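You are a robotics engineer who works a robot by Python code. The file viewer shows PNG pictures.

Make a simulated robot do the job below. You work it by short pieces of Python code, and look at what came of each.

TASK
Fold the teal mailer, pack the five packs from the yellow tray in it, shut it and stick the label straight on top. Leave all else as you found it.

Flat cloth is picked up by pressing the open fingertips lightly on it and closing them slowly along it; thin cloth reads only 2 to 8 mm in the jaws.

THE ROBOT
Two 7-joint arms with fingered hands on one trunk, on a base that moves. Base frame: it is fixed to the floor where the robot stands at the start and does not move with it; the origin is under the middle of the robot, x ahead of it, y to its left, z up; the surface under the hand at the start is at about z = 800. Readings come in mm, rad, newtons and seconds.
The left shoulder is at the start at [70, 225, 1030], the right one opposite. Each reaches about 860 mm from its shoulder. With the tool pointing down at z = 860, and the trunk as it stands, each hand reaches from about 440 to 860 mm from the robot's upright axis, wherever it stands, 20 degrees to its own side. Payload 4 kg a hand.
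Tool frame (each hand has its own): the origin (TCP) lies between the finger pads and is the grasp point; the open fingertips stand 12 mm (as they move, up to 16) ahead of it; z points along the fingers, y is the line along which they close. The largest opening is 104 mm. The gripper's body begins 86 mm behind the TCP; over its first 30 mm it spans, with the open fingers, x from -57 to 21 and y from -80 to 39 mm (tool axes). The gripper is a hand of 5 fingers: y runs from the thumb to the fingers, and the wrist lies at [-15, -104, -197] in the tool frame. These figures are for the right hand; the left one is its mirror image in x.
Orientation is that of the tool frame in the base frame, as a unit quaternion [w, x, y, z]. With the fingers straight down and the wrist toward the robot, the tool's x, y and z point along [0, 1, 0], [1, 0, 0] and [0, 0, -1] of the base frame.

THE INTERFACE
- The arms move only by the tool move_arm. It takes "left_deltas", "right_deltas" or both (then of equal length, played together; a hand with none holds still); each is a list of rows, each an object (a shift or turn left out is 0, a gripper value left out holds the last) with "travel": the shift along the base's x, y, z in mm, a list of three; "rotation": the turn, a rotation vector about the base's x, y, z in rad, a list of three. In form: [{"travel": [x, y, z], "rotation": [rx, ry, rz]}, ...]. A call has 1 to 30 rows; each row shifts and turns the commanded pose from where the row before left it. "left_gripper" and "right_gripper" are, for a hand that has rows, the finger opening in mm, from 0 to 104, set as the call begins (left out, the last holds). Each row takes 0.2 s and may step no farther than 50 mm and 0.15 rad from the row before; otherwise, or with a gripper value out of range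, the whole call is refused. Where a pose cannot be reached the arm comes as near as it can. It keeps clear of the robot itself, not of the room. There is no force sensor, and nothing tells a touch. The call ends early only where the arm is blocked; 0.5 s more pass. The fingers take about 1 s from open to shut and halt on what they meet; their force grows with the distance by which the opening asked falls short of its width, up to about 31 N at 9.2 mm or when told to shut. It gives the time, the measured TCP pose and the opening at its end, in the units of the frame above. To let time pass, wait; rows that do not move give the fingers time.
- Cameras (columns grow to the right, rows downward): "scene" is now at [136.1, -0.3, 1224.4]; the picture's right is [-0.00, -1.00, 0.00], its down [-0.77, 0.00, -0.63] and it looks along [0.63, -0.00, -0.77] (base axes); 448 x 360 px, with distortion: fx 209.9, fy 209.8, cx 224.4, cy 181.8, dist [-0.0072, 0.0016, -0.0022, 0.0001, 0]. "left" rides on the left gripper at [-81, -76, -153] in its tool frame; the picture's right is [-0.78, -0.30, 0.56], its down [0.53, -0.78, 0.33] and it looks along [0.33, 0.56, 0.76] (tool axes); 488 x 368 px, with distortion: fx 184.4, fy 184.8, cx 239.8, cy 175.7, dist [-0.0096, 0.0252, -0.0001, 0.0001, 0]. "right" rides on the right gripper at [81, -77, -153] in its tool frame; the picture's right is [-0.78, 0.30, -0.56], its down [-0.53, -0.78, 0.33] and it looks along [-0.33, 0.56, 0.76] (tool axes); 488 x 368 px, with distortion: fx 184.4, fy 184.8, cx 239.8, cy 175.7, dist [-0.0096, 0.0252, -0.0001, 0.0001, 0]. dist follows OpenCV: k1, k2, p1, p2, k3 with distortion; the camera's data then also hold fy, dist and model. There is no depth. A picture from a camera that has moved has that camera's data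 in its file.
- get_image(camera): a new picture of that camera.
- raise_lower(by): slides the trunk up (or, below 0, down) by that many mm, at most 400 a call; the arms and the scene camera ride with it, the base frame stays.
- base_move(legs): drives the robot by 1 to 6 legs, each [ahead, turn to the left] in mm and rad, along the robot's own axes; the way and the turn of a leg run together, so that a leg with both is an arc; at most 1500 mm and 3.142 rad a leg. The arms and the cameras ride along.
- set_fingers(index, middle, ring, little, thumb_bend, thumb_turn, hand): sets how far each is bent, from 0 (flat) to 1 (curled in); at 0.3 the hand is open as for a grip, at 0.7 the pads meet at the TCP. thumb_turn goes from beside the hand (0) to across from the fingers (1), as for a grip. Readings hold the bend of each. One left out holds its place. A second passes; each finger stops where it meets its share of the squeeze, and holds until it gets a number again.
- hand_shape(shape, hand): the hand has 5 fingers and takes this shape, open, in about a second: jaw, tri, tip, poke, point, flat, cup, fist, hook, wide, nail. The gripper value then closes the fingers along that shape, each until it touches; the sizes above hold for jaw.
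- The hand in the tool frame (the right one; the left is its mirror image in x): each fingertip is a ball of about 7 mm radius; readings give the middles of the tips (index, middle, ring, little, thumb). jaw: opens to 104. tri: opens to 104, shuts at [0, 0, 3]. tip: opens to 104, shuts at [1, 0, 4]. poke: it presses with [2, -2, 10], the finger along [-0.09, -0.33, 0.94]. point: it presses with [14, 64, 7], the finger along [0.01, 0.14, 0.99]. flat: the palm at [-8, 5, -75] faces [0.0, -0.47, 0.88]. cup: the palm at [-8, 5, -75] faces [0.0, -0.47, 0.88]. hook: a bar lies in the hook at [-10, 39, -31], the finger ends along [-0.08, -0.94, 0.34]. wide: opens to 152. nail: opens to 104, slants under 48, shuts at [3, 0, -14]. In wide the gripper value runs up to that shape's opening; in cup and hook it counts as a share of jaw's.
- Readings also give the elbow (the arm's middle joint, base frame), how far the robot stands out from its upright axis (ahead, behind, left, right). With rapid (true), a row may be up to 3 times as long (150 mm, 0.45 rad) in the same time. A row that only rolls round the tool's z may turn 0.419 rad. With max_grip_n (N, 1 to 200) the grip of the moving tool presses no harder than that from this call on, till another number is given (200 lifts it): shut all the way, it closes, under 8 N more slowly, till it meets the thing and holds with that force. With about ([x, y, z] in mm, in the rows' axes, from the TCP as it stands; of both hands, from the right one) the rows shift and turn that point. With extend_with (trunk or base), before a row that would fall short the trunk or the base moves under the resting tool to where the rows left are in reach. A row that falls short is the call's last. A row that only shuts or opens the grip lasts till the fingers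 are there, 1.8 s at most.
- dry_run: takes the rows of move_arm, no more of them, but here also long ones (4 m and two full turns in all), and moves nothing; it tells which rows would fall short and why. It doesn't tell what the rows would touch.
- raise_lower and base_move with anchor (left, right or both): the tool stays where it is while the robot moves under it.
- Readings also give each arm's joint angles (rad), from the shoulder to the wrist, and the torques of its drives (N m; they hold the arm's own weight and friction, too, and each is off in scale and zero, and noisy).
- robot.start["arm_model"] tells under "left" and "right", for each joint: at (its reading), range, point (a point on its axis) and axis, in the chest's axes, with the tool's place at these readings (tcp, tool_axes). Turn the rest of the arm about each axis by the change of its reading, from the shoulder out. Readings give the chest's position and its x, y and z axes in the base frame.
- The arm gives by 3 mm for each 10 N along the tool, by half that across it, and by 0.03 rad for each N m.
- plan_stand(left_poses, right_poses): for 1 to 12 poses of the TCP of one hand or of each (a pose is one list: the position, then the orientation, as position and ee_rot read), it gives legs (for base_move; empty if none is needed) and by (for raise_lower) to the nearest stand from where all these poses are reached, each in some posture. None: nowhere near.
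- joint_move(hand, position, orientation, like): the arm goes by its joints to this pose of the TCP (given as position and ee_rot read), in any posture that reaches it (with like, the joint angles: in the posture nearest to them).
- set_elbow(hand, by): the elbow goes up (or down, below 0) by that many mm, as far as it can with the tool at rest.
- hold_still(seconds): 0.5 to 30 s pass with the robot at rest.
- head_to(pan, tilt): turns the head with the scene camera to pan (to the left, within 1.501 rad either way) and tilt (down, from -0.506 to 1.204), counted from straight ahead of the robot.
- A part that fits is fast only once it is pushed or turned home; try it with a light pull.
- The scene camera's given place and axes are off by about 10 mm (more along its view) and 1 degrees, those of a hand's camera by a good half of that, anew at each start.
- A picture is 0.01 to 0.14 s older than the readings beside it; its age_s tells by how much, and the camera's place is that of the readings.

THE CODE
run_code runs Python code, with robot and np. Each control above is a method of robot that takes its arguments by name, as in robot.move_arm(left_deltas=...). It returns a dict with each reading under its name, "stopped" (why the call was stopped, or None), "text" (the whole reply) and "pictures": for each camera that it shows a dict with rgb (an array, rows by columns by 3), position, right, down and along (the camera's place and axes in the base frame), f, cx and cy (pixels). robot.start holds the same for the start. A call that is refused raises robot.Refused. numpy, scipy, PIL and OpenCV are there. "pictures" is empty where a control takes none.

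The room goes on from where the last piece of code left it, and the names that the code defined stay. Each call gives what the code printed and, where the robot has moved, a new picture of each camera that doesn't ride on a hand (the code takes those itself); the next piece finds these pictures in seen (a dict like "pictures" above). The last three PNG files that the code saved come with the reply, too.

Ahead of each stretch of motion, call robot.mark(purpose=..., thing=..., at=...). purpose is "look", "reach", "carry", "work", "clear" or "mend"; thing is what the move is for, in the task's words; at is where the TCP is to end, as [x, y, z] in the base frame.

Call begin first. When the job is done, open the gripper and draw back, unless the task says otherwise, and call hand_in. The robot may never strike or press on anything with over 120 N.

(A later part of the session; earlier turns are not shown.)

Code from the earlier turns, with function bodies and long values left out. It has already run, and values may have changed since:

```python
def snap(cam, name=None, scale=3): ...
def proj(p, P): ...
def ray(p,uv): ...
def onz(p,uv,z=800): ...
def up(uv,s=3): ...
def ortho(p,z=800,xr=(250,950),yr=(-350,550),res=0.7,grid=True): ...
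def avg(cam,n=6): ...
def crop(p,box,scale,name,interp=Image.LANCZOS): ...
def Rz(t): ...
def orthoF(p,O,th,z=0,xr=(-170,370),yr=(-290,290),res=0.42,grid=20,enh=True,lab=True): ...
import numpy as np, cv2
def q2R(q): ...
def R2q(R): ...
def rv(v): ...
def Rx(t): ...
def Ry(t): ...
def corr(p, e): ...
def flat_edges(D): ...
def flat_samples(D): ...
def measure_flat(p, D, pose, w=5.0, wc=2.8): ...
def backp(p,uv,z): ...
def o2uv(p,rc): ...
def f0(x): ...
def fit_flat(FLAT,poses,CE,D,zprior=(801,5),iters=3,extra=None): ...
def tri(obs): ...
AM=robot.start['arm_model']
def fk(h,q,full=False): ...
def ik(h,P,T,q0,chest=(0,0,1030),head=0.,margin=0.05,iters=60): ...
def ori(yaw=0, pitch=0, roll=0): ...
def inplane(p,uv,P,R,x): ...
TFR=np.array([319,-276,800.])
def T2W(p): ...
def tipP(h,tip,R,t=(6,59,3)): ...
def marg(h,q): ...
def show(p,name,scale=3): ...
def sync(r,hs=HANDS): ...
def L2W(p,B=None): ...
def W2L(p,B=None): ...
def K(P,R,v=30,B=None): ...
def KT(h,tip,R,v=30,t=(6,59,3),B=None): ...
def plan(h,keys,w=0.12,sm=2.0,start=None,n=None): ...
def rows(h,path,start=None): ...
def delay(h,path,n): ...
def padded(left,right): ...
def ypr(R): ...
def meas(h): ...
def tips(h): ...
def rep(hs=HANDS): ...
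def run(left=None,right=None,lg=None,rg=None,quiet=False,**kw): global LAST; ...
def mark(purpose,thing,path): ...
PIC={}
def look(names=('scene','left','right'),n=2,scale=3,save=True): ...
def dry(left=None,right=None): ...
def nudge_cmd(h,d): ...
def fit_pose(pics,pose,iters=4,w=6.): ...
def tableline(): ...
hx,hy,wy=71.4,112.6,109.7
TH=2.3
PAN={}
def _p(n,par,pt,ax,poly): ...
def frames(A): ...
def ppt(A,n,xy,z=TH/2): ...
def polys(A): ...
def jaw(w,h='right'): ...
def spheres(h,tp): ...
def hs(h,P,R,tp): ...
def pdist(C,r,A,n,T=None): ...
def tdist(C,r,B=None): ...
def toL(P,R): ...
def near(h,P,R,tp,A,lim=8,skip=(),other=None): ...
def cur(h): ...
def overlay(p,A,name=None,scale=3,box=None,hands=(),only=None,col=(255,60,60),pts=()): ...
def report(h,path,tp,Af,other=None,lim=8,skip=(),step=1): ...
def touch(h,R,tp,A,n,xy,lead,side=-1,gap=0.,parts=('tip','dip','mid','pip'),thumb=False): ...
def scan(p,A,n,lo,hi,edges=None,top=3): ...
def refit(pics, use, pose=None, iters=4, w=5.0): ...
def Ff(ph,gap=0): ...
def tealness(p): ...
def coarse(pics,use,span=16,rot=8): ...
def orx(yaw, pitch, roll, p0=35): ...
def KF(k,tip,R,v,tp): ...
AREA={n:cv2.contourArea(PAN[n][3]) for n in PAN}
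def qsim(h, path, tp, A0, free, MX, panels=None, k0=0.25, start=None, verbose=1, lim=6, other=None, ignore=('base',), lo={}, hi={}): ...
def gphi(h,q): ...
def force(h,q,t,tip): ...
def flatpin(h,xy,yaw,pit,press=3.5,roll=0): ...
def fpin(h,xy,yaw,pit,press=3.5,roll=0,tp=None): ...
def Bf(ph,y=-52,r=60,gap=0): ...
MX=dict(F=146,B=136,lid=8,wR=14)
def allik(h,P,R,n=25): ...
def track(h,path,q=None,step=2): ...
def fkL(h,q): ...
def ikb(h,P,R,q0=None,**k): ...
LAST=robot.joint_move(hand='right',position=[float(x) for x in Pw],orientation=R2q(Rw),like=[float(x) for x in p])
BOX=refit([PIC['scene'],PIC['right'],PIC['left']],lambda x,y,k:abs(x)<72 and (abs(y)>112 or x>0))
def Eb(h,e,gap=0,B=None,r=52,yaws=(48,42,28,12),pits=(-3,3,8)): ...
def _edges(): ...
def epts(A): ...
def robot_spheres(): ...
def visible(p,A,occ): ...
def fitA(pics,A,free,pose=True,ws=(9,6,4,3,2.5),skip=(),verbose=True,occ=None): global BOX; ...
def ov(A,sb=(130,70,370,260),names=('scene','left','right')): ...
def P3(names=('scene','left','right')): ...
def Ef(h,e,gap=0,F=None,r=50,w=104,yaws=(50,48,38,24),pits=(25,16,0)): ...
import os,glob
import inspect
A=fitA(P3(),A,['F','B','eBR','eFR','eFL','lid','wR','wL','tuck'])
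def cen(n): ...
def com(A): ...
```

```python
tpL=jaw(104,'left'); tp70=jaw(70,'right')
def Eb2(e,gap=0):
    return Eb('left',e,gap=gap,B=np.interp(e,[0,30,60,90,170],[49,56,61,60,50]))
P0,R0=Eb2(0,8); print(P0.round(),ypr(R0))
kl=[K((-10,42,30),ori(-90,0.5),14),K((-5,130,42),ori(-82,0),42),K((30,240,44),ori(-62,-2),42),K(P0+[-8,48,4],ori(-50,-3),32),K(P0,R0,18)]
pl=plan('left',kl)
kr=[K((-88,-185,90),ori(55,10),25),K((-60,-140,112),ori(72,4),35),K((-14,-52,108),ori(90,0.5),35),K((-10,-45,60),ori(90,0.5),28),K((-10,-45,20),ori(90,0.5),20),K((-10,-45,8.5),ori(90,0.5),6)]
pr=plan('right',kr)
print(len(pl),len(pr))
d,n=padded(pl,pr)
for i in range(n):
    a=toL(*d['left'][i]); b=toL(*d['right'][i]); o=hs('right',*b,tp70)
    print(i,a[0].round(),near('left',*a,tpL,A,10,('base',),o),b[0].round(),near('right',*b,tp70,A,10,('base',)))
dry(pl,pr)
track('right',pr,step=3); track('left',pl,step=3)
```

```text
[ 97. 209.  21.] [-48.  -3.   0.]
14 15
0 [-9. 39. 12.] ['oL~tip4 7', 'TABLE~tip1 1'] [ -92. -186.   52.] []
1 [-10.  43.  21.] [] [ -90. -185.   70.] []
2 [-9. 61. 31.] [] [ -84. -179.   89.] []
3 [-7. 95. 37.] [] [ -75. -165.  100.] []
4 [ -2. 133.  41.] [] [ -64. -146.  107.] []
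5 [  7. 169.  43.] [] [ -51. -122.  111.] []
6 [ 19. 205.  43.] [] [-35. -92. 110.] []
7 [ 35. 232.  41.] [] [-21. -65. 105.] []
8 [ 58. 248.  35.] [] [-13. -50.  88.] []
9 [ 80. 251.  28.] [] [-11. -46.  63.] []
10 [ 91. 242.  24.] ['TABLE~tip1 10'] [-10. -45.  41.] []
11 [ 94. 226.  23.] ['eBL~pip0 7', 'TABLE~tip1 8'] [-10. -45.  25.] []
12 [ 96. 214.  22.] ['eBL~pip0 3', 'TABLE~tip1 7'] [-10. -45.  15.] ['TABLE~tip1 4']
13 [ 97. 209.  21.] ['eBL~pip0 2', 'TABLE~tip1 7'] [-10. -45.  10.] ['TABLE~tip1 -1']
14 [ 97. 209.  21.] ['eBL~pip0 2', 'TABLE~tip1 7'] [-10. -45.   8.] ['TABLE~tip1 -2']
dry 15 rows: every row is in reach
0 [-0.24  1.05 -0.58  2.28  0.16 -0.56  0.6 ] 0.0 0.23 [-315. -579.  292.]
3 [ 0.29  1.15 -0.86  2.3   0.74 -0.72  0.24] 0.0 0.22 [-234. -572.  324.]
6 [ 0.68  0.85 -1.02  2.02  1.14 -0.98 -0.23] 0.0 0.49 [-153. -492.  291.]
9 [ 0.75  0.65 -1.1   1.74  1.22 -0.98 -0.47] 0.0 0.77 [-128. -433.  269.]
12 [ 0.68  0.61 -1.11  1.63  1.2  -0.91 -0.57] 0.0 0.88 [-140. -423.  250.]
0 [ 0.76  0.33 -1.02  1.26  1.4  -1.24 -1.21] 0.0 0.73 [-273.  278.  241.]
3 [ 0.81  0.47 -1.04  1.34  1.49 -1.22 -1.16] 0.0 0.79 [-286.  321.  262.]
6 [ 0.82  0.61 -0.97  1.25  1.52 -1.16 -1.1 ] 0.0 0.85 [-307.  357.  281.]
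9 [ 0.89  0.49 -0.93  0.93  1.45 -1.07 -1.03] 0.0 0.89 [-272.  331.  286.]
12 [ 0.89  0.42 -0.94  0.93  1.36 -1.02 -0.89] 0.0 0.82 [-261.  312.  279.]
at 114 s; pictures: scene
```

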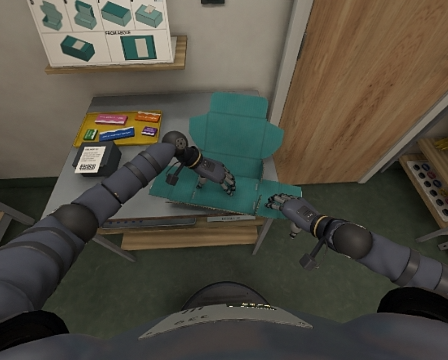

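```python
def Eb3(e,gap=0,r=52,h='left'):
    s=1; n='eBL'
    R=ori(-np.interp(e,[0,60,110,170],(48,42,28,12)),np.interp(e,[0,60,170],(-3,3,8)))
    b=np.interp(e,[0,30,60,90,170],[49,56,61,60,50])
    return touch(h,R,tpL,dict(A,B=b,eBL=e),n,(hx+np.interp(e,[0,30,60,130],[64,52,43,36]),wy+r),0,gap=gap),R
P0,R0=Eb3(0,7); print(P0.round(),ypr(R0))
kl=[K((-10,42,30),ori(-90,0.5),14),K((-5,130,42),ori(-82,0),42),K((30,240,46),ori(-62,-2),42),K(P0+[-4,48,4],ori(-50,-3),32),K(P0,R0,18)]
pl=plan('left',kl)
d,n=padded(pl,pr)
for i in range(7,n):
    a=toL(*d['left'][i]); print(i,a[0].round(),near('left',*a,tpL,A,10,('base',)))
ks=[K(*Eb3(e),v) for e,v in ((10,12),(25,16),(45,16),(70,16),(90,16),(110,16),(135,14),(150,10),(163,8))]
ps=plan('left',ks,start=pl[-1]); print(len(ps))
oR=hs('right',*toL(*pr[-1]),tp70)
res,MX2=qsim('left',ps,tpL,A,['B','eBL','lid','wL'],MX,start=pl[-1],other=oR)
```

```text
[ 90. 209.  46.] [-48.  -3.   0.]
7 [ 46. 242.  47.] []
8 [ 72. 250.  48.] []
9 [ 86. 244.  48.] []
10 [ 89. 227.  47.] ['eBL~tip0 7']
11 [ 90. 214.  46.] ['eBL~dip0 3']
12 [ 90. 209.  46.] ['eBL~dip0 1', 'wL~pip1 7']
13 [ 90. 209.  46.] ['eBL~dip0 1', 'wL~pip1 7']
14 [ 90. 209.  46.] ['eBL~dip0 1', 'wL~pip1 7']
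17
0 [ 87. 209.  46.] {'B': 49, 'eBL': 1, 'lid': 1, 'wL': -1} ['eBL~dip0 -0']
1 [ 78. 210.  49.] {'B': 49, 'eBL': 15, 'lid': 1, 'wL': -1} ['eBL~dip0 -0']
2 [ 64. 210.  51.] {'B': 49, 'eBL': 30, 'lid': 1, 'wL': -1} ['eBL~dip0 -0']
3 [ 49. 207.  54.] {'B': 49, 'eBL': 42, 'lid': 1, 'wL': -1} ['eBL~dip0 -0']
4 [ 36. 200.  56.] {'B': 49, 'eBL': 56, 'lid': 1, 'wL': -1} ['eBL~mid0 -0']
5 [ 23. 192.  58.] {'B': 49, 'eBL': 64, 'lid': 1, 'wL': -1} ['eBL~mid0 -0']
6 [ 13. 180.  59.] {'B': 49, 'eBL': 74, 'lid': 1, 'wL': -1} ['eBL~dip0 -0']
7 [  5. 167.  60.] {'B': 49, 'eBL': 84, 'lid': 1, 'wL': -1} ['eBL~dip0 -0']
8 [  1. 153.  60.] {'B': 48, 'eBL': 94, 'lid': 1, 'wL': -1} ['eBL~dip0 -0']
9 [  0. 138.  59.] {'B': 48, 'eBL': 104, 'lid': 1, 'wL': -1} ['eBL~dip0 -0']
10 [  2. 124.  56.] {'B': 48, 'eBL': 116, 'lid': 1, 'wL': -1} ['eBL~tip0 -0']
11 [  4. 112.  53.] {'B': 48, 'eBL': 127, 'lid': 1, 'wL': -1} ['eBL~tip0 -0']
12 [  8. 101.  50.] {'B': 45, 'eBL': 136, 'lid': 1, 'wL': -1} ['eBL~tip0 -0']
13 [12. 94. 46.] {'B': 43, 'eBL': 143, 'lid': 1, 'wL': -1} ['eBL~tip0 -0']
14 [17. 87. 42.] {'B': 40, 'eBL': 150, 'lid': 1, 'wL': -1} ['eBL~tip0 -0']
15 [20. 84. 40.] {'B': 39, 'eBL': 154, 'lid': 1, 'wL': -1} ['eBL~tip0 -0']
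16 [21. 82. 39.] {'B': 38, 'eBL': 155, 'lid': 1, 'wL': -1} ['eBL~tip0 -0']
at 114 s; pictures: none, as the robot has not moved
```

```python
P0,R0=Eb3(0,9); P0=P0+[2,0,-3]
kl=[K((-10,42,30),ori(-90,0.5),14),K((-5,130,42),ori(-82,0),42),K((30,240,44),ori(-62,-2),42),K(P0+[-2,48,2],ori(-50,-3),32),K(P0,R0,18)]
pl=plan('left',kl,n=15)
for i in range(9,15):
    a=toL(*pl[i]); print(i,a[0].round(),near('left',*a,tpL,A,10,('base',)))
if dry(pl,pr):
    mark('reach','left back ear of the teal mailer',pl)
    run(pl,pr,rg=70)
    look(); A=fitA(P3(),A,['F','B','eBR','eFR','eFL','lid','wR','wL','tuck','eBL']); print(tips('left').round(1),tips('right').round(1)); ov(A)
```

```text
9 [ 67. 250.  44.] []
10 [ 86. 250.  43.] []
11 [ 92. 240.  43.] []
12 [ 93. 225.  42.] ['eBL~dip0 8']
13 [ 94. 213.  41.] ['eBL~dip0 5']
14 [ 94. 209.  41.] ['eBL~dip0 4', 'wL~pip1 9']
dry 15 rows: every row is in reach
t 117.8 stopped: None
  left at [ 91.8 207.6  41.8] ypr [-48.1  -3.1   0. ] err [-1.9 -1.4  0.5] rot [ 0.002  0.001 -0.002] w 99.7
    q [0.862, 0.421, -0.846, 1.012, 1.269, -1.084, -0.834] tq [22.74, 2.47, 6.17, 5.75, 0.31, 0.47, -0.13] elbow [-267.  313.  275.]
  right at [ -8.6 -43.7  14. ] ypr [89.8  0.4 -0.4] err [1.4 1.3 5.5] rot [-0.001 -0.007 -0.004] w 70.4
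    q [0.642, 0.581, -1.063, 1.618, 1.169, -0.937, -0.583] tq [9.39, 2.99, 0.67, 1.64, -0.02, -0.28, -0.22] elbow [-144. -416.  241.]
shift [-0.6  1.5 -0.1] {'F': '64.3(0.2)', 'B': '48.7(0.6)', 'eBR': '82.9(0.4)', 'eFR': '78.5(0.2)', 'eFL': '-7.2(0.4)', 'lid': '1.6(1.0)', 'wR': '11.9(8.4)', 'wL': '-0.5(0.9)', 'tuck': '-5.3(1.4)', 'eBL': '-1.3(0.7)'} n [362, 112, 260] rms 0.36
[[126.7 158.8  36. ]
 [139.3 170.5  34.6]
 [152.9 181.   37.9]
 [163.1 192.2  57.6]
 [ 51.8 250.1  44.3]] [[-13.8  -3.1  10.2]
 [  3.   -3.7  11.1]
 [ 18.7  -2.1  14.4]
 [ 35.3  -1.2  28. ]
 [ -7.9 -88.8  11.2]]
at 118 s; pictures: scene, scene.png, left.png, right.png
```

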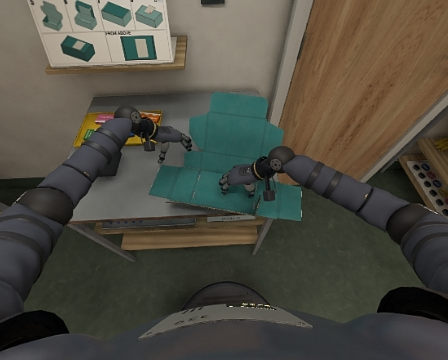

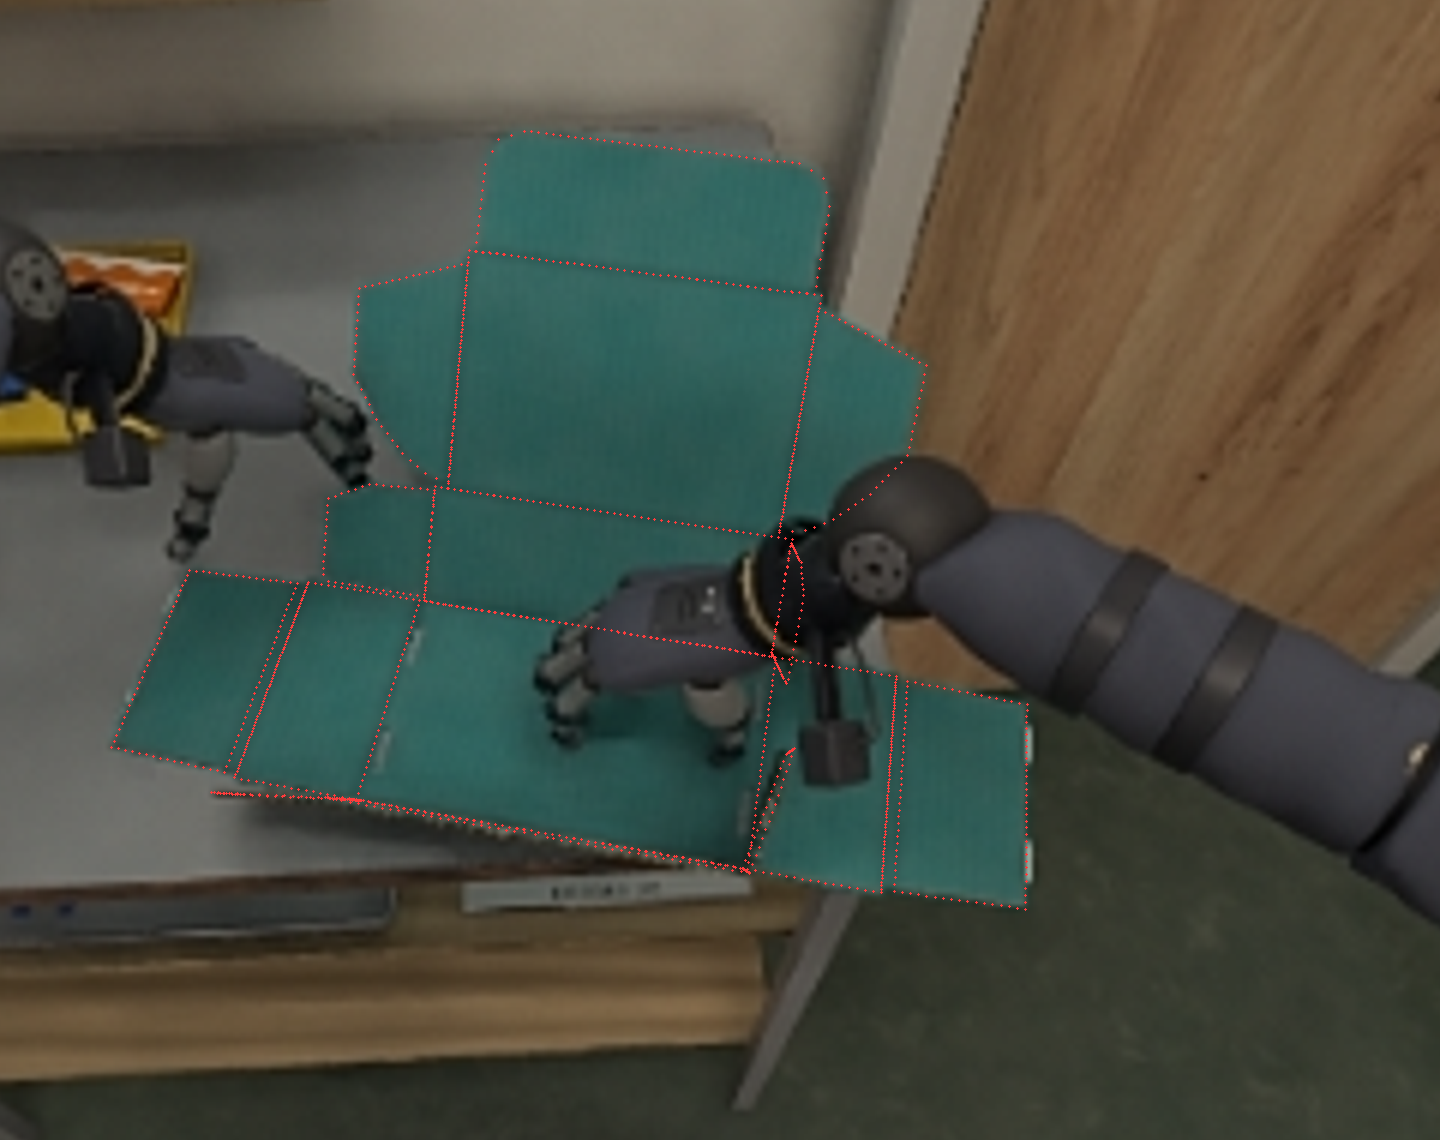

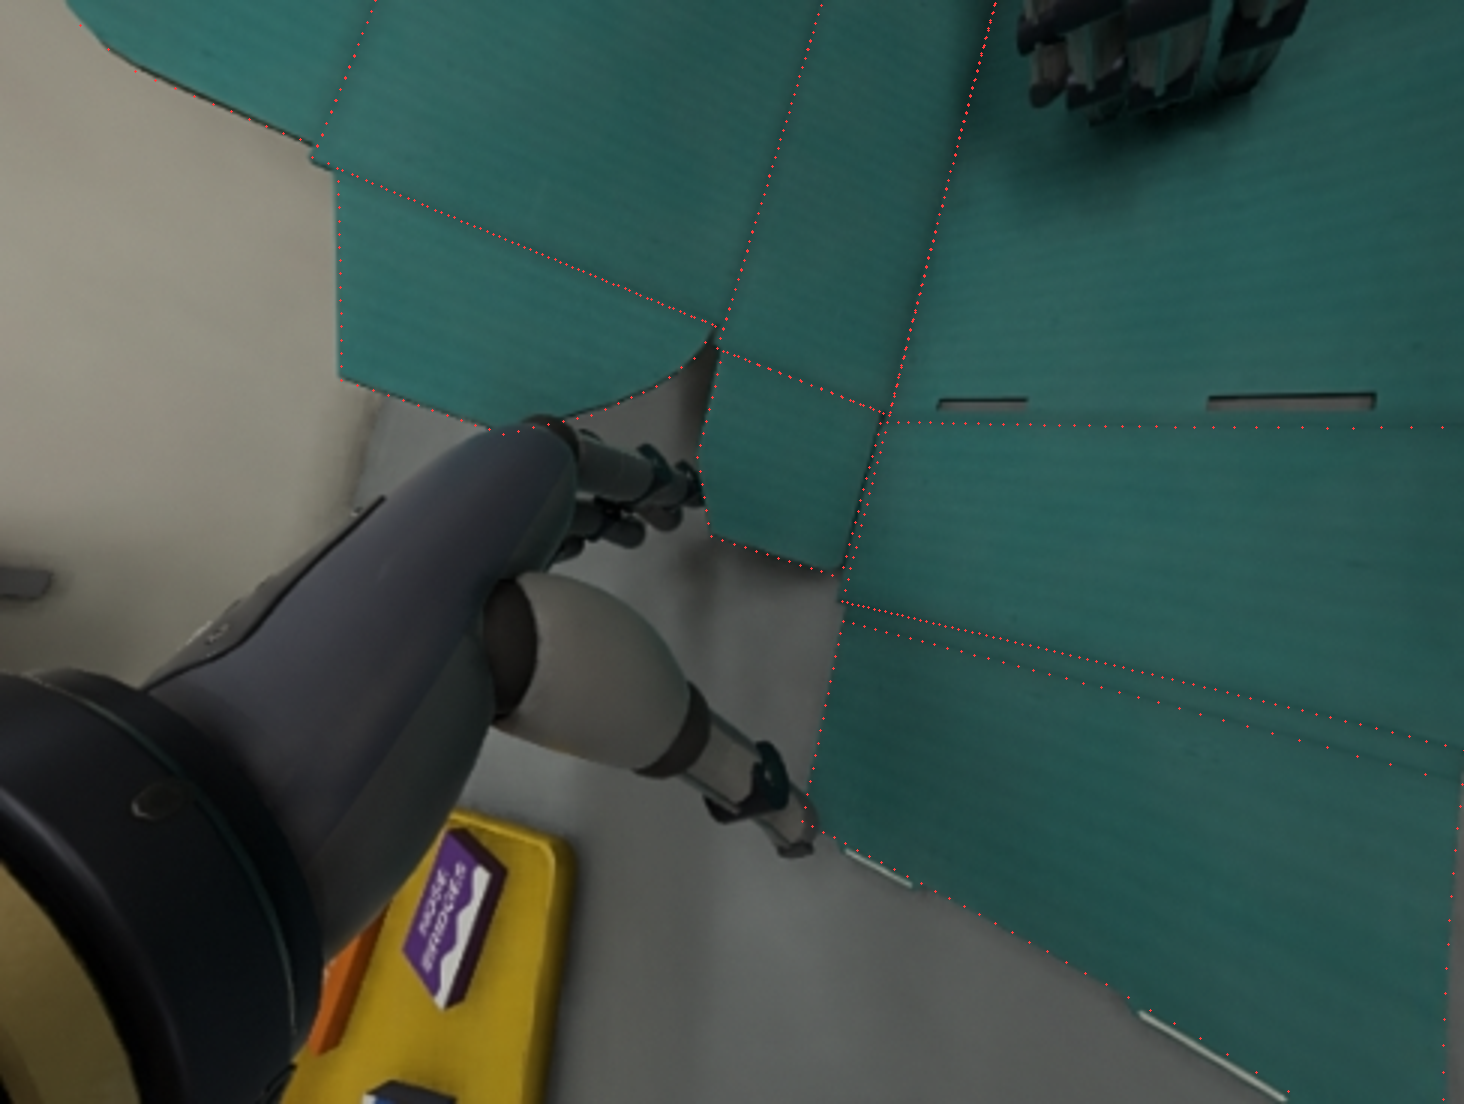

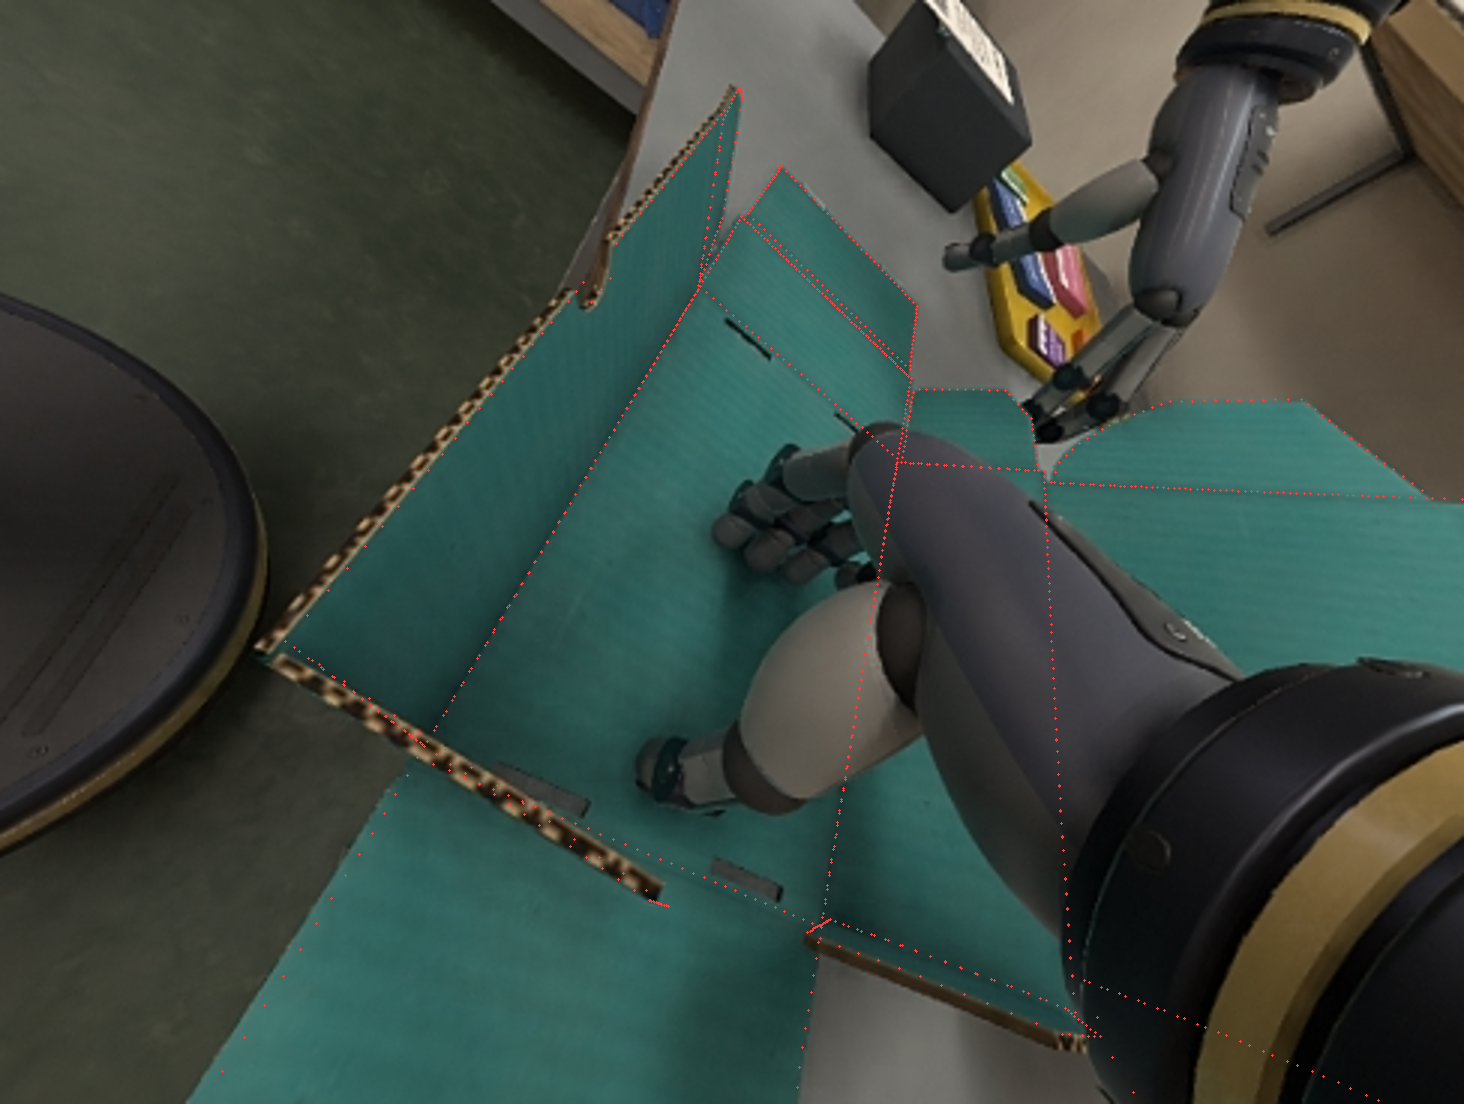

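```python
def Eb4(e,gap=0,b=None):
    n='eBL'
    R=ori(-np.interp(e,[0,60,110,170],(48,42,28,12)),np.interp(e,[0,60,170],(-3,3,10)))
    if b is None: b=np.interp(e,[0,30,60,90,170],[49,54,57,56,46])
    return touch('left',R,tpL,dict(A,B=b,eBL=e),n,(hx+np.interp(e,[0,30,60,130],[64,52,42,31]),wy+np.interp(e,[0,130],[52,55])),0,gap=gap),R
ks=[K(*Eb4(e),v) for e,v in ((10,12),(25,16),(45,16),(70,16),(90,16),(110,16),(135,13),(150,9),(156,6))]
ps=plan('left',ks); print(len(ps))
res,MX2=qsim('left',ps,tpL,A,['B','eBL','lid','wL'],MX,other=cur('right'),verbose=2)
kb=[K(*Eb4(e,b=b),v) for e,b,v in ((135,44,10),(110,46,14),(90,46,14),(74,46,12))]
pb=plan('left',kb,start=ps[-1]); print(len(pb))
res2,MX3=qsim('left',pb,tpL,res[-1],['B','eBL','lid','wL'],MX2,start=ps[-1],other=cur('right'),verbose=2); print(MX3)
dry(ps+pb)
```

```text
17
0 [ 91. 208.  43.] {'B': 49, 'eBL': -1, 'lid': 2, 'wL': -1} ['eBL~dip0 1']
2 [ 70. 210.  50.] {'B': 49, 'eBL': 24, 'lid': 2, 'wL': -1} ['eBL~dip0 -0']
4 [ 40. 203.  55.] {'B': 49, 'eBL': 52, 'lid': 2, 'wL': 0} ['eBL~mid0 -0']
6 [ 16. 183.  59.] {'B': 48, 'eBL': 71, 'lid': 1, 'wL': 0} ['eBL~dip0 -0']
8 [  3. 155.  60.] {'B': 48, 'eBL': 92, 'lid': 1, 'wL': 0} ['eBL~dip0 -0']
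10 [  1. 126.  55.] {'B': 48, 'eBL': 114, 'lid': 1, 'wL': 0} ['eBL~tip0 -0']
12 [  6. 103.  48.] {'B': 47, 'eBL': 134, 'lid': 1, 'wL': 0} ['eBL~tip0 -0']
14 [13. 89. 41.] {'B': 43, 'eBL': 148, 'lid': 1, 'wL': 0} ['eBL~tip0 -0']
16 [16. 84. 38.] {'B': 41, 'eBL': 153, 'lid': 1, 'wL': 0} ['eBL~tip0 -0']
11
0 [15. 86. 39.] {'B': 41, 'eBL': 151, 'lid': 1, 'wL': 0} ['eBL~tip0 -0']
2 [ 12. 100.  47.] {'B': 41, 'eBL': 138, 'lid': 1, 'wL': 0} ['eBL~tip0 -0']
4 [  9. 122.  56.] {'B': 41, 'eBL': 118, 'lid': 1, 'wL': 0} ['eBL~tip0 -0']
6 [ 11. 146.  62.] {'B': 41, 'eBL': 98, 'lid': 1, 'wL': 0} ['eBL~dip0 -0']
8 [ 18. 169.  63.] {'B': 41, 'eBL': 82, 'lid': 1, 'wL': 0} ['eBL~dip0 -0']
10 [ 22. 179.  62.] {'B': 41, 'eBL': 75, 'lid': 1, 'wL': 0} ['eBL~dip0 0']
{'F': 146, 'B': 136, 'lid': 8, 'wR': 14, 'eBR': 160, 'eBL': 153, 'wL': 0}
dry 28 rows: every row is in reach
at 118 s; pictures: scene
```

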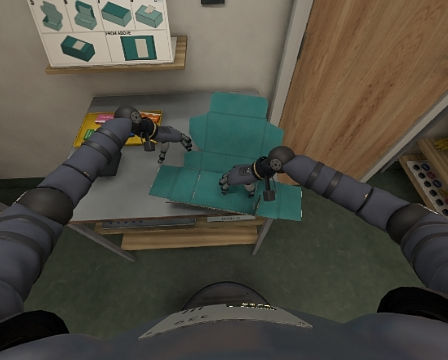

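```python
kb=[K(*Eb4(e,b=b),v) for e,b,v in ((135,44,10),(110,46,14),(90,46,14),(74,46,12))]
kb+=[K((20,188,88),ori(-33,2),18),K((18,160,122),ori(-12,-2),30),K((20,90,124),ori(22,-5),30)]
pb=plan('left',kb,start=ps[-1]); print(len(pb))
Ab=dict(A,B=43,eBL=78)
for i in range(8,len(pb)):
    a=toL(*pb[i]); print(i,a[0].round(),near('left',*a,tpL,Ab,12,('base',),cur('right')))
if dry(ps+pb):
    mark('work','left back ear of the teal mailer',ps)
    run(ps); look(save=False); A1=fitA(P3(),dict(A,B=42,eBL=152),['B','eBL','lid'],pose=True)
    mark('reach','top edge of the left back ear',pb)
    run(pb)
    LAST=robot.hand_shape(shape='wide',hand='left'); print(LAST['left_fingertips'],LAST['left_bend'],LAST['left_gripper_width'])
    look()
```

```text
20
8 [ 20. 174.  65.] ['eBL~dip0 0']
9 [ 21. 182.  74.] ['eBL~dip0 9']
10 [ 20. 184.  88.] []
11 [ 19. 178. 100.] []
12 [ 19. 169. 111.] []
13 [ 18. 159. 119.] []
14 [ 18. 146. 122.] []
15 [ 19. 132. 123.] []
16 [ 19. 118. 123.] []
17 [ 20. 104. 124.] []
18 [ 20.  94. 124.] []
19 [ 20.  90. 124.] []
dry 37 rows: every row is in reach
t 122.4 stopped: None
  left at [15.6 83.3 39. ] ypr [-15.9   9.2  -0. ] err [-0.2 -1.   1.2] rot [-0.001 -0.002 -0.003] w 96.7
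    q [0.36, 0.414, -0.749, 1.759, 0.333, -0.955, 0.298] tq [14.57, 1.68, 5.03, 7.1, -0.36, 0.96, -0.03] elbow [-382.  279.  183.]
shift [ 0.6  0.4 -0.1] {'B': '48.6(0.6)', 'eBL': '151.6(1.1)', 'lid': '4.6(0.9)'} n [308, 136, 236] rms 0.41
t 127.1 stopped: None
  left at [ 19.   89.4 123.1] ypr [22.3 -4.9  0.2] err [-0.2 -0.2 -0.9] rot [0.003 0.    0.004] w 97.8
    q [0.658, 0.274, -0.852, 1.791, 0.211, -1.705, 0.986] tq [17.52, -1.4, 5.19, 6.19, -0.74, 0.39, -0.03] elbow [-289.  258.  218.]
[[-5.8, 81.7, -12.9], [11.1, 80.0, -11.3], [27.6, 82.5, -16.2], [44.9, 74.7, -35.4], [-1.7, -83.1, -13.8]] [0.15, 0.18, 0.14, 0.02, 0.0, 1.0] 149.9
at 128 s; pictures: scene, scene.png, left.png, right.png
```

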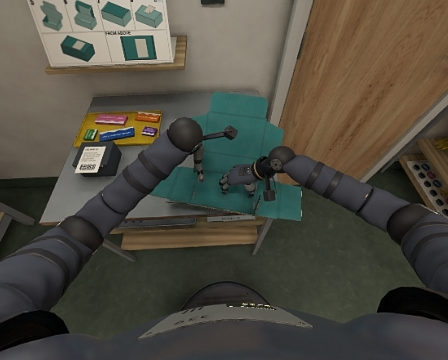

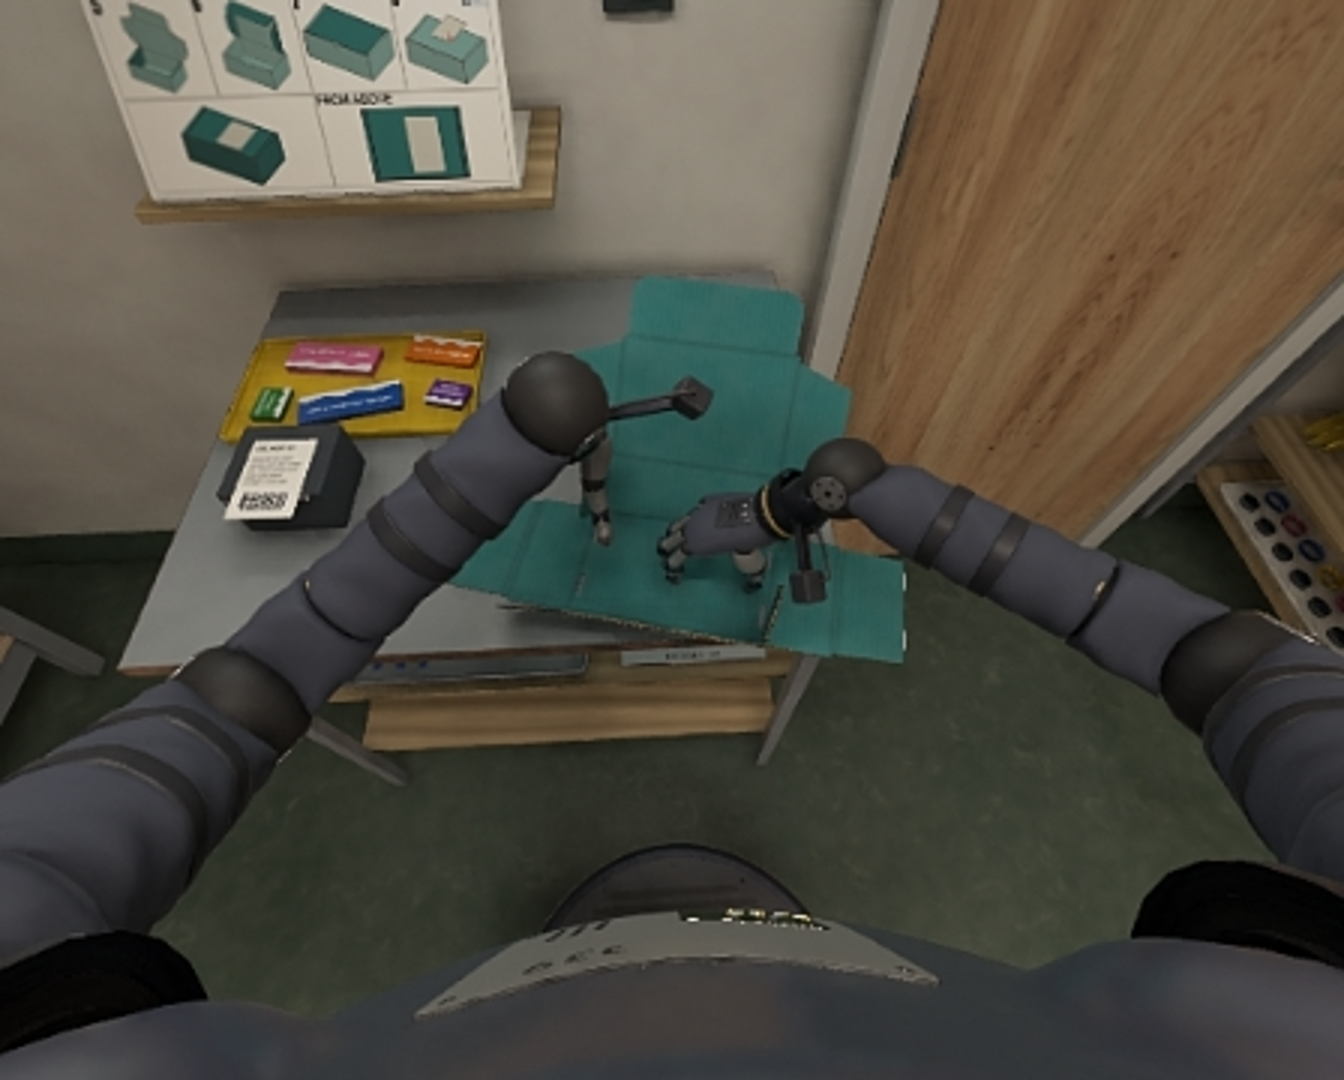

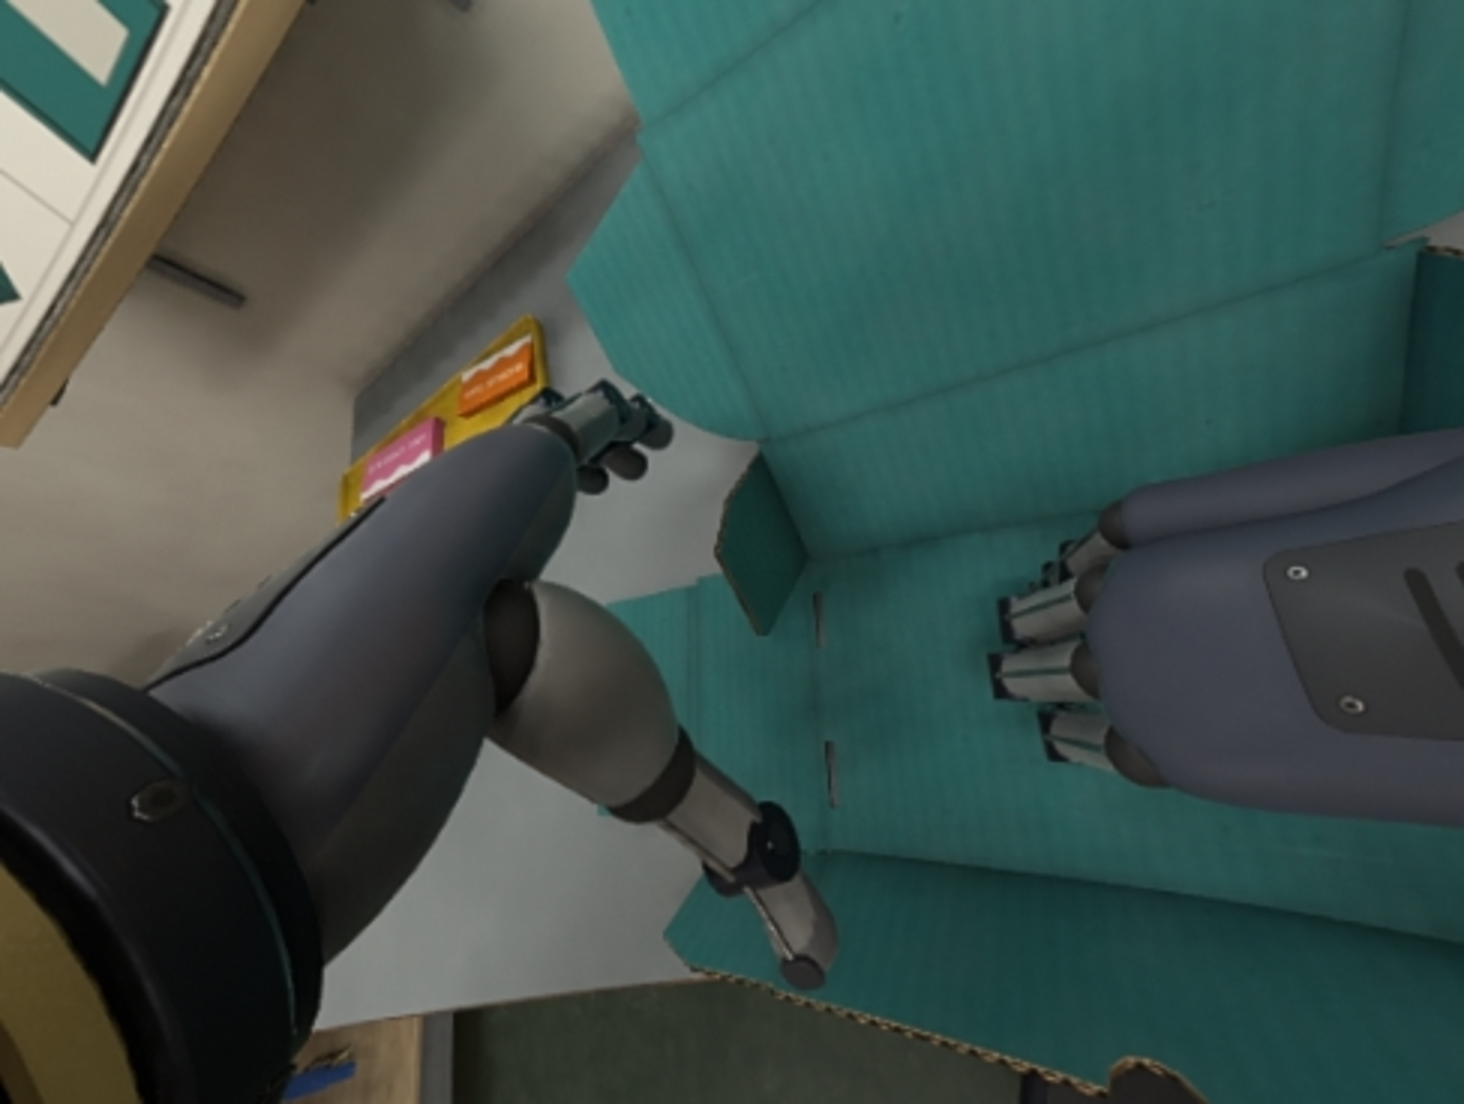

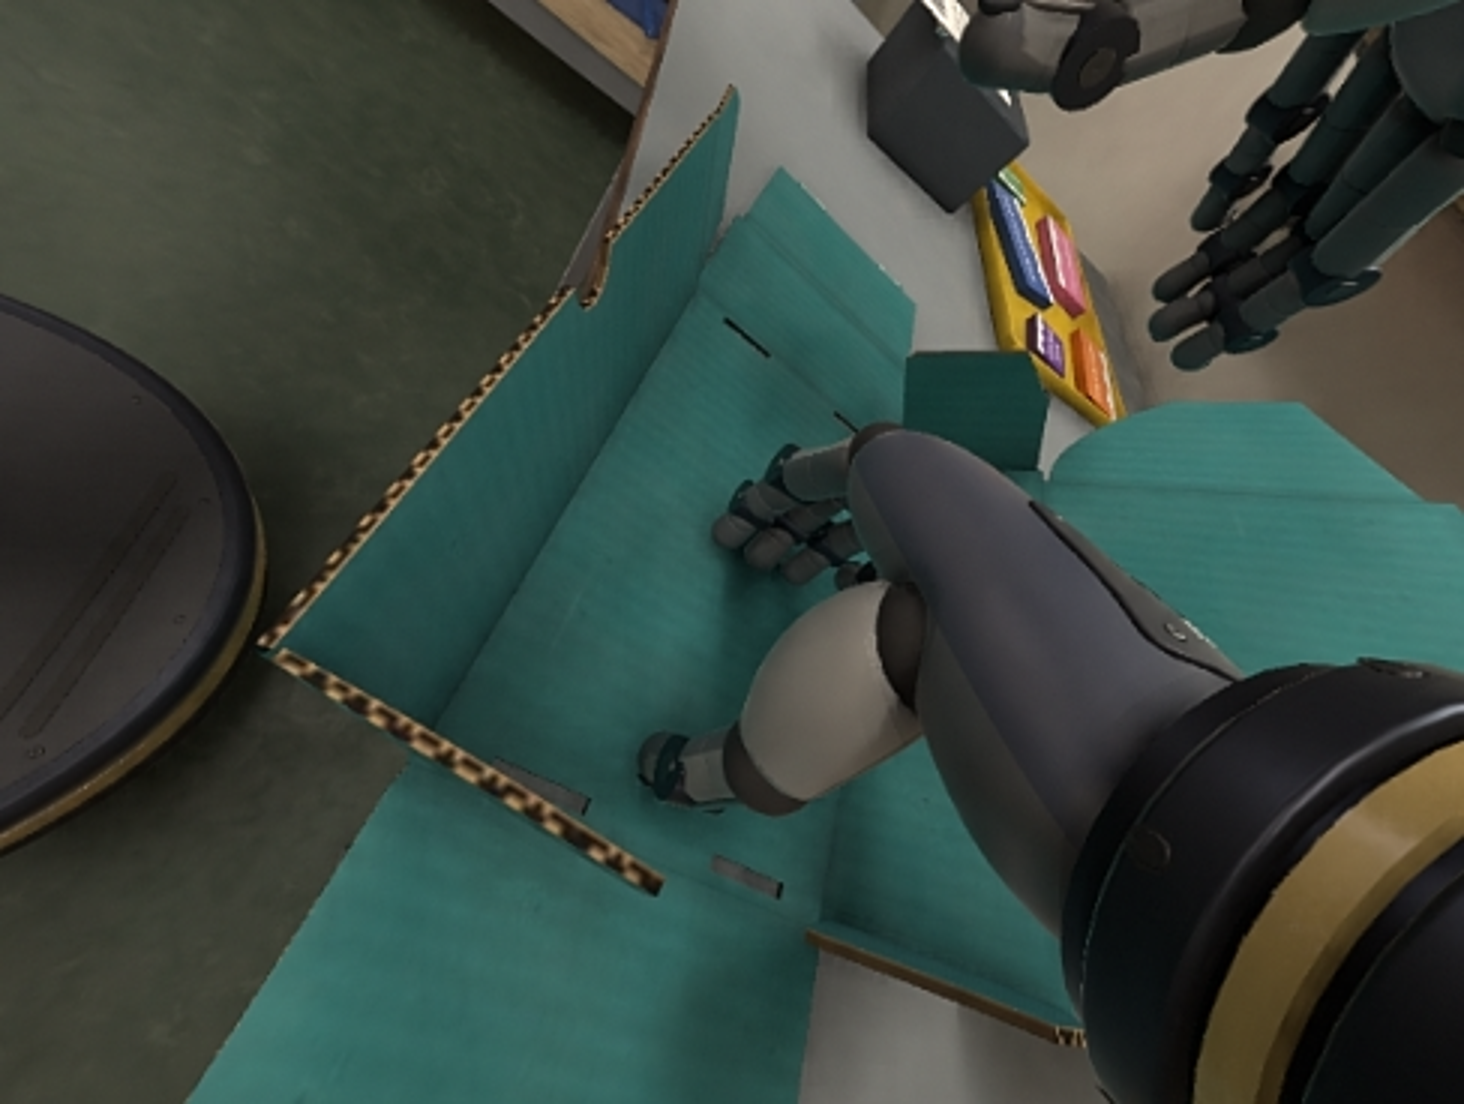

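```python
A=dict(A,eBL=76); MX['eBL']=152
A=fitA(P3(),A,['F','B','eBR','eFR','eFL','lid','wL','eBL']); 
overlay(PIC['left'],A,'left',6,(190,110,330,260),hands=('left',)); overlay(PIC['right'],A,'right',6,(270,40,440,190),hands=('left',))
print(tips('left').round(1)); print([ppt(A,'eBL',(hx+u,wy+v)).round(1) for u,v in ((70.5,0),(68,41.6),(55,67.6),(2.5,67.6))])
```

```text
shift [ 0.  -1.1  0.1] {'F': '64.5(0.2)', 'B': '48.4(0.4)', 'eBR': '83.3(0.4)', 'eFR': '79.7(0.2)', 'eFL': '-7.4(0.4)', 'lid': '1.5(0.7)', 'wL': '0.4(0.7)', 'eBL': '82.7(0.5)'} n [270, 162, 257] rms 0.36
[[ 97.6 116.3 128.9]
 [ 89.5 131.2 127.5]
 [ 86.  147.6 132.2]
 [ 73.9 161.3 152.1]
 [-55.9  58.1 144. ]]
[array([118.2, 109.7,  53.8]), array([ 85.7, 115. ,  79.4]), array([ 57.8, 118.2,  86.8]), array([ 22.9, 118.2,  47.6])]
at 128 s; pictures: left.png, right.png
```

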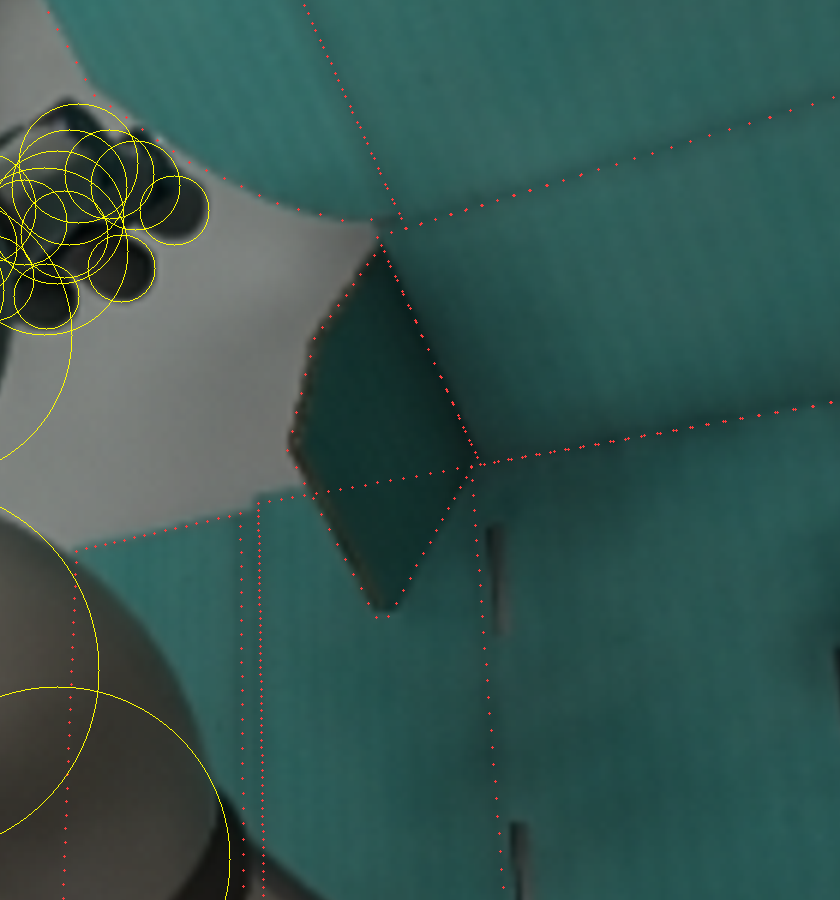

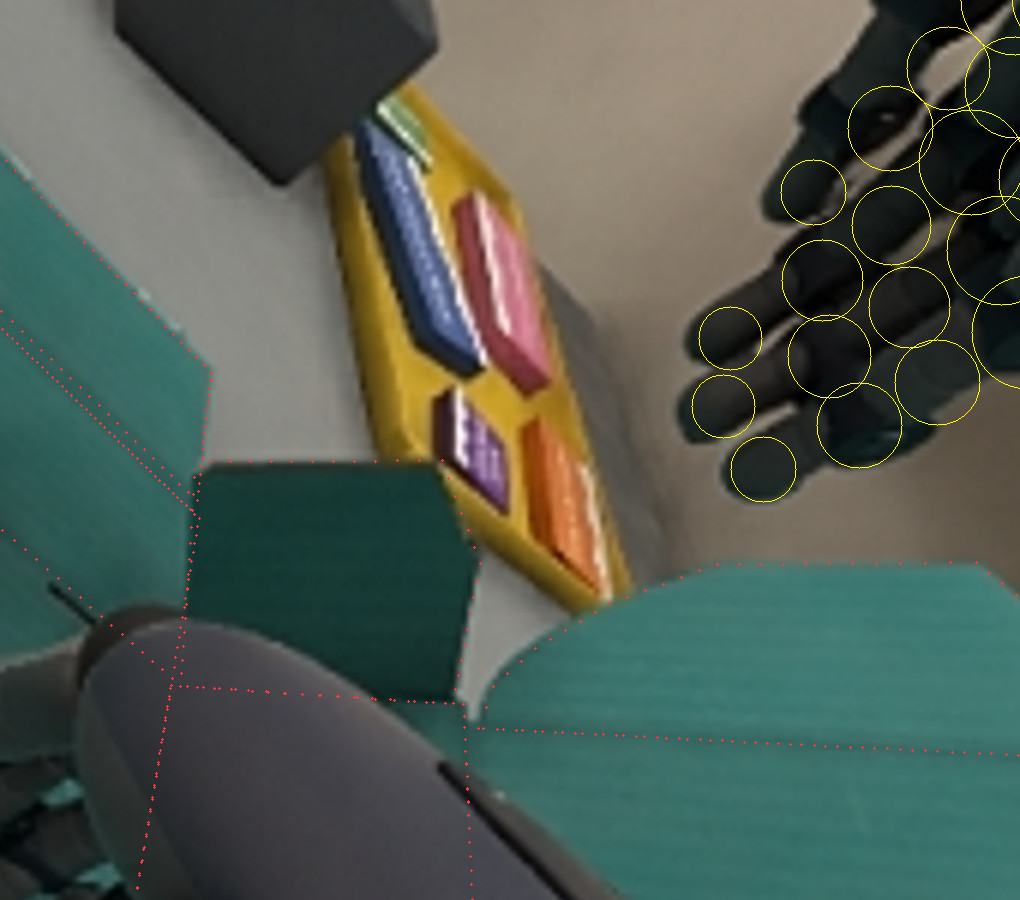

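```python
tpW=np.array(LAST['left_fingertips'])
def Gp(b,pit,yaw=22,v=35.5,up=0.,lat=0.6,e=None):
    e=A['eBL'] if e is None else e
    Aa=dict(A,B=b,eBL=e); Rp,t=frames(Aa)['eBL']; R=ori(yaw,pit); g=(tpW[0]+tpW[1])/2
    X=Rp@np.array([hx+68.4,wy+v,TH/2-lat])+t; u=Rp[:,0]; P=X-R@g; s=25.
    C=tpW[:2]@R.T+P
    for it in range(200):
        d=pdist(C+u*s,np.array([7,7.]),Aa,'eBL').min()
        if d<0.01: break
        s-=d
    return P+u*(s+up),R,s
for b,p in ((48.4,-3),(55,-3),(65,-3),(75,-3),(85,-3),(91,-2),(91,2)):
    P,R,s=Gp(b,p); print(b,P.round(1),round(s,1),(tpW@R.T+P)[[0,1,4]].round(),near('left',P,R,tpW,dict(A,B=b),12,('base',),cur('right')))
print(AM['left']['range'])
```

```text
48.4 [19.8 81.8 72. ] 5.6 [[ 98. 107.  81.]
 [ 90. 122.  79.]
 [-56.  49.  90.]] ['eBL~tip1 0']
55 [10.5 81.8 73.9] 5.4 [[ 89. 107.  83.]
 [ 81. 122.  81.]
 [-65.  49.  92.]] ['eBL~tip1 0']
65 [-3.9 81.8 74.7] 5.0 [[ 75. 107.  83.]
 [ 67. 122.  82.]
 [-80.  49.  93.]] ['eBL~tip1 0']
75 [-18.1  81.8  72.8] 4.5 [[ 60. 107.  81.]
 [ 52. 122.  80.]
 [-94.  49.  91.]] ['eBL~tip1 0']
85 [-31.7  81.8  68.8] 4.3 [[  47.  107.   77.]
 [  39.  122.   76.]
 [-107.   49.   87.]] ['F~tip4 11', 'eBL~tip0 0']
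91 [-39.3  81.9  64.4] 4.7 [[  39.  107.   74.]
 [  31.  122.   73.]
 [-115.   49.   81.]] ['F~tip4 10', 'eBL~tip0 0']
91 [-38.5  82.2  58.6] 4.6 [[  39.  107.   74.]
 [  31.  122.   73.]
 [-115.   49.   70.]] ['F~tip4 4', 'eBL~tip0 0']
[[-1.15192, 2.96706], [-0.40143, 2.56563], [-2.56563, 2.56563], [0.03491, 2.51327], [-2.86234, 2.86234], [-2.00713, 2.00713], [-3.00197, 3.00197]]
at 128 s; pictures: none, as the robot has not moved
```

```python
P,R,_=Gp(48.4,-3); 
k1=[K(P+[7,0,22],R,20),K(P+[3,0,5],R,10),K(*Gp(50,-3)[:2],4),K(*Gp(56,-3)[:2],5)]
p1=plan('left',k1); print(len(p1))
if dry(p1):
    mark('work','back wall of the teal mailer, by its left ear',p1)
    run(p1); look(save=False); A=fitA(P3(),dict(A,B=56),['F','B','eBR','lid','wL','eBL']); 
    overlay(PIC['left'],None,'left',6,(170,90,310,240)); overlay(PIC['right'],A,'right',6,(270,60,440,210),hands=('left',)); print(tips('left').round(1))
```

```text
9
dry 9 rows: every row is in reach
t 130.3 stopped: None
  left at [ 8.9 81.3 74. ] ypr [22.1 -3.2 -0.3] err [-0.2 -0.6 -0.1] rot [-0.006  0.001  0.001] w 152.0
    q [0.572, 0.29, -0.918, 1.765, 0.12, -1.581, 1.047] tq [16.66, -0.11, 5.22, 6.61, -0.66, 0.31, -0.09] elbow [-310.  258.  202.]
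shift [-0.3  0.   0. ] {'F': '64.9(0.2)', 'B': '48.9(0.5)', 'eBR': '81.8(0.7)', 'lid': '0.6(0.7)', 'wL': '-0.3(0.7)', 'eBL': '83.8(0.5)'} n [261, 137, 239] rms 0.34
[[ 88.1 106.4  83.7]
 [ 84.  123.7  82. ]
 [ 76.4 139.   85.5]
 [ 65.3 154.1 107.7]
 [-68.3  50.3  93.3]]
at 130 s; pictures: scene, left.png, right.png
```

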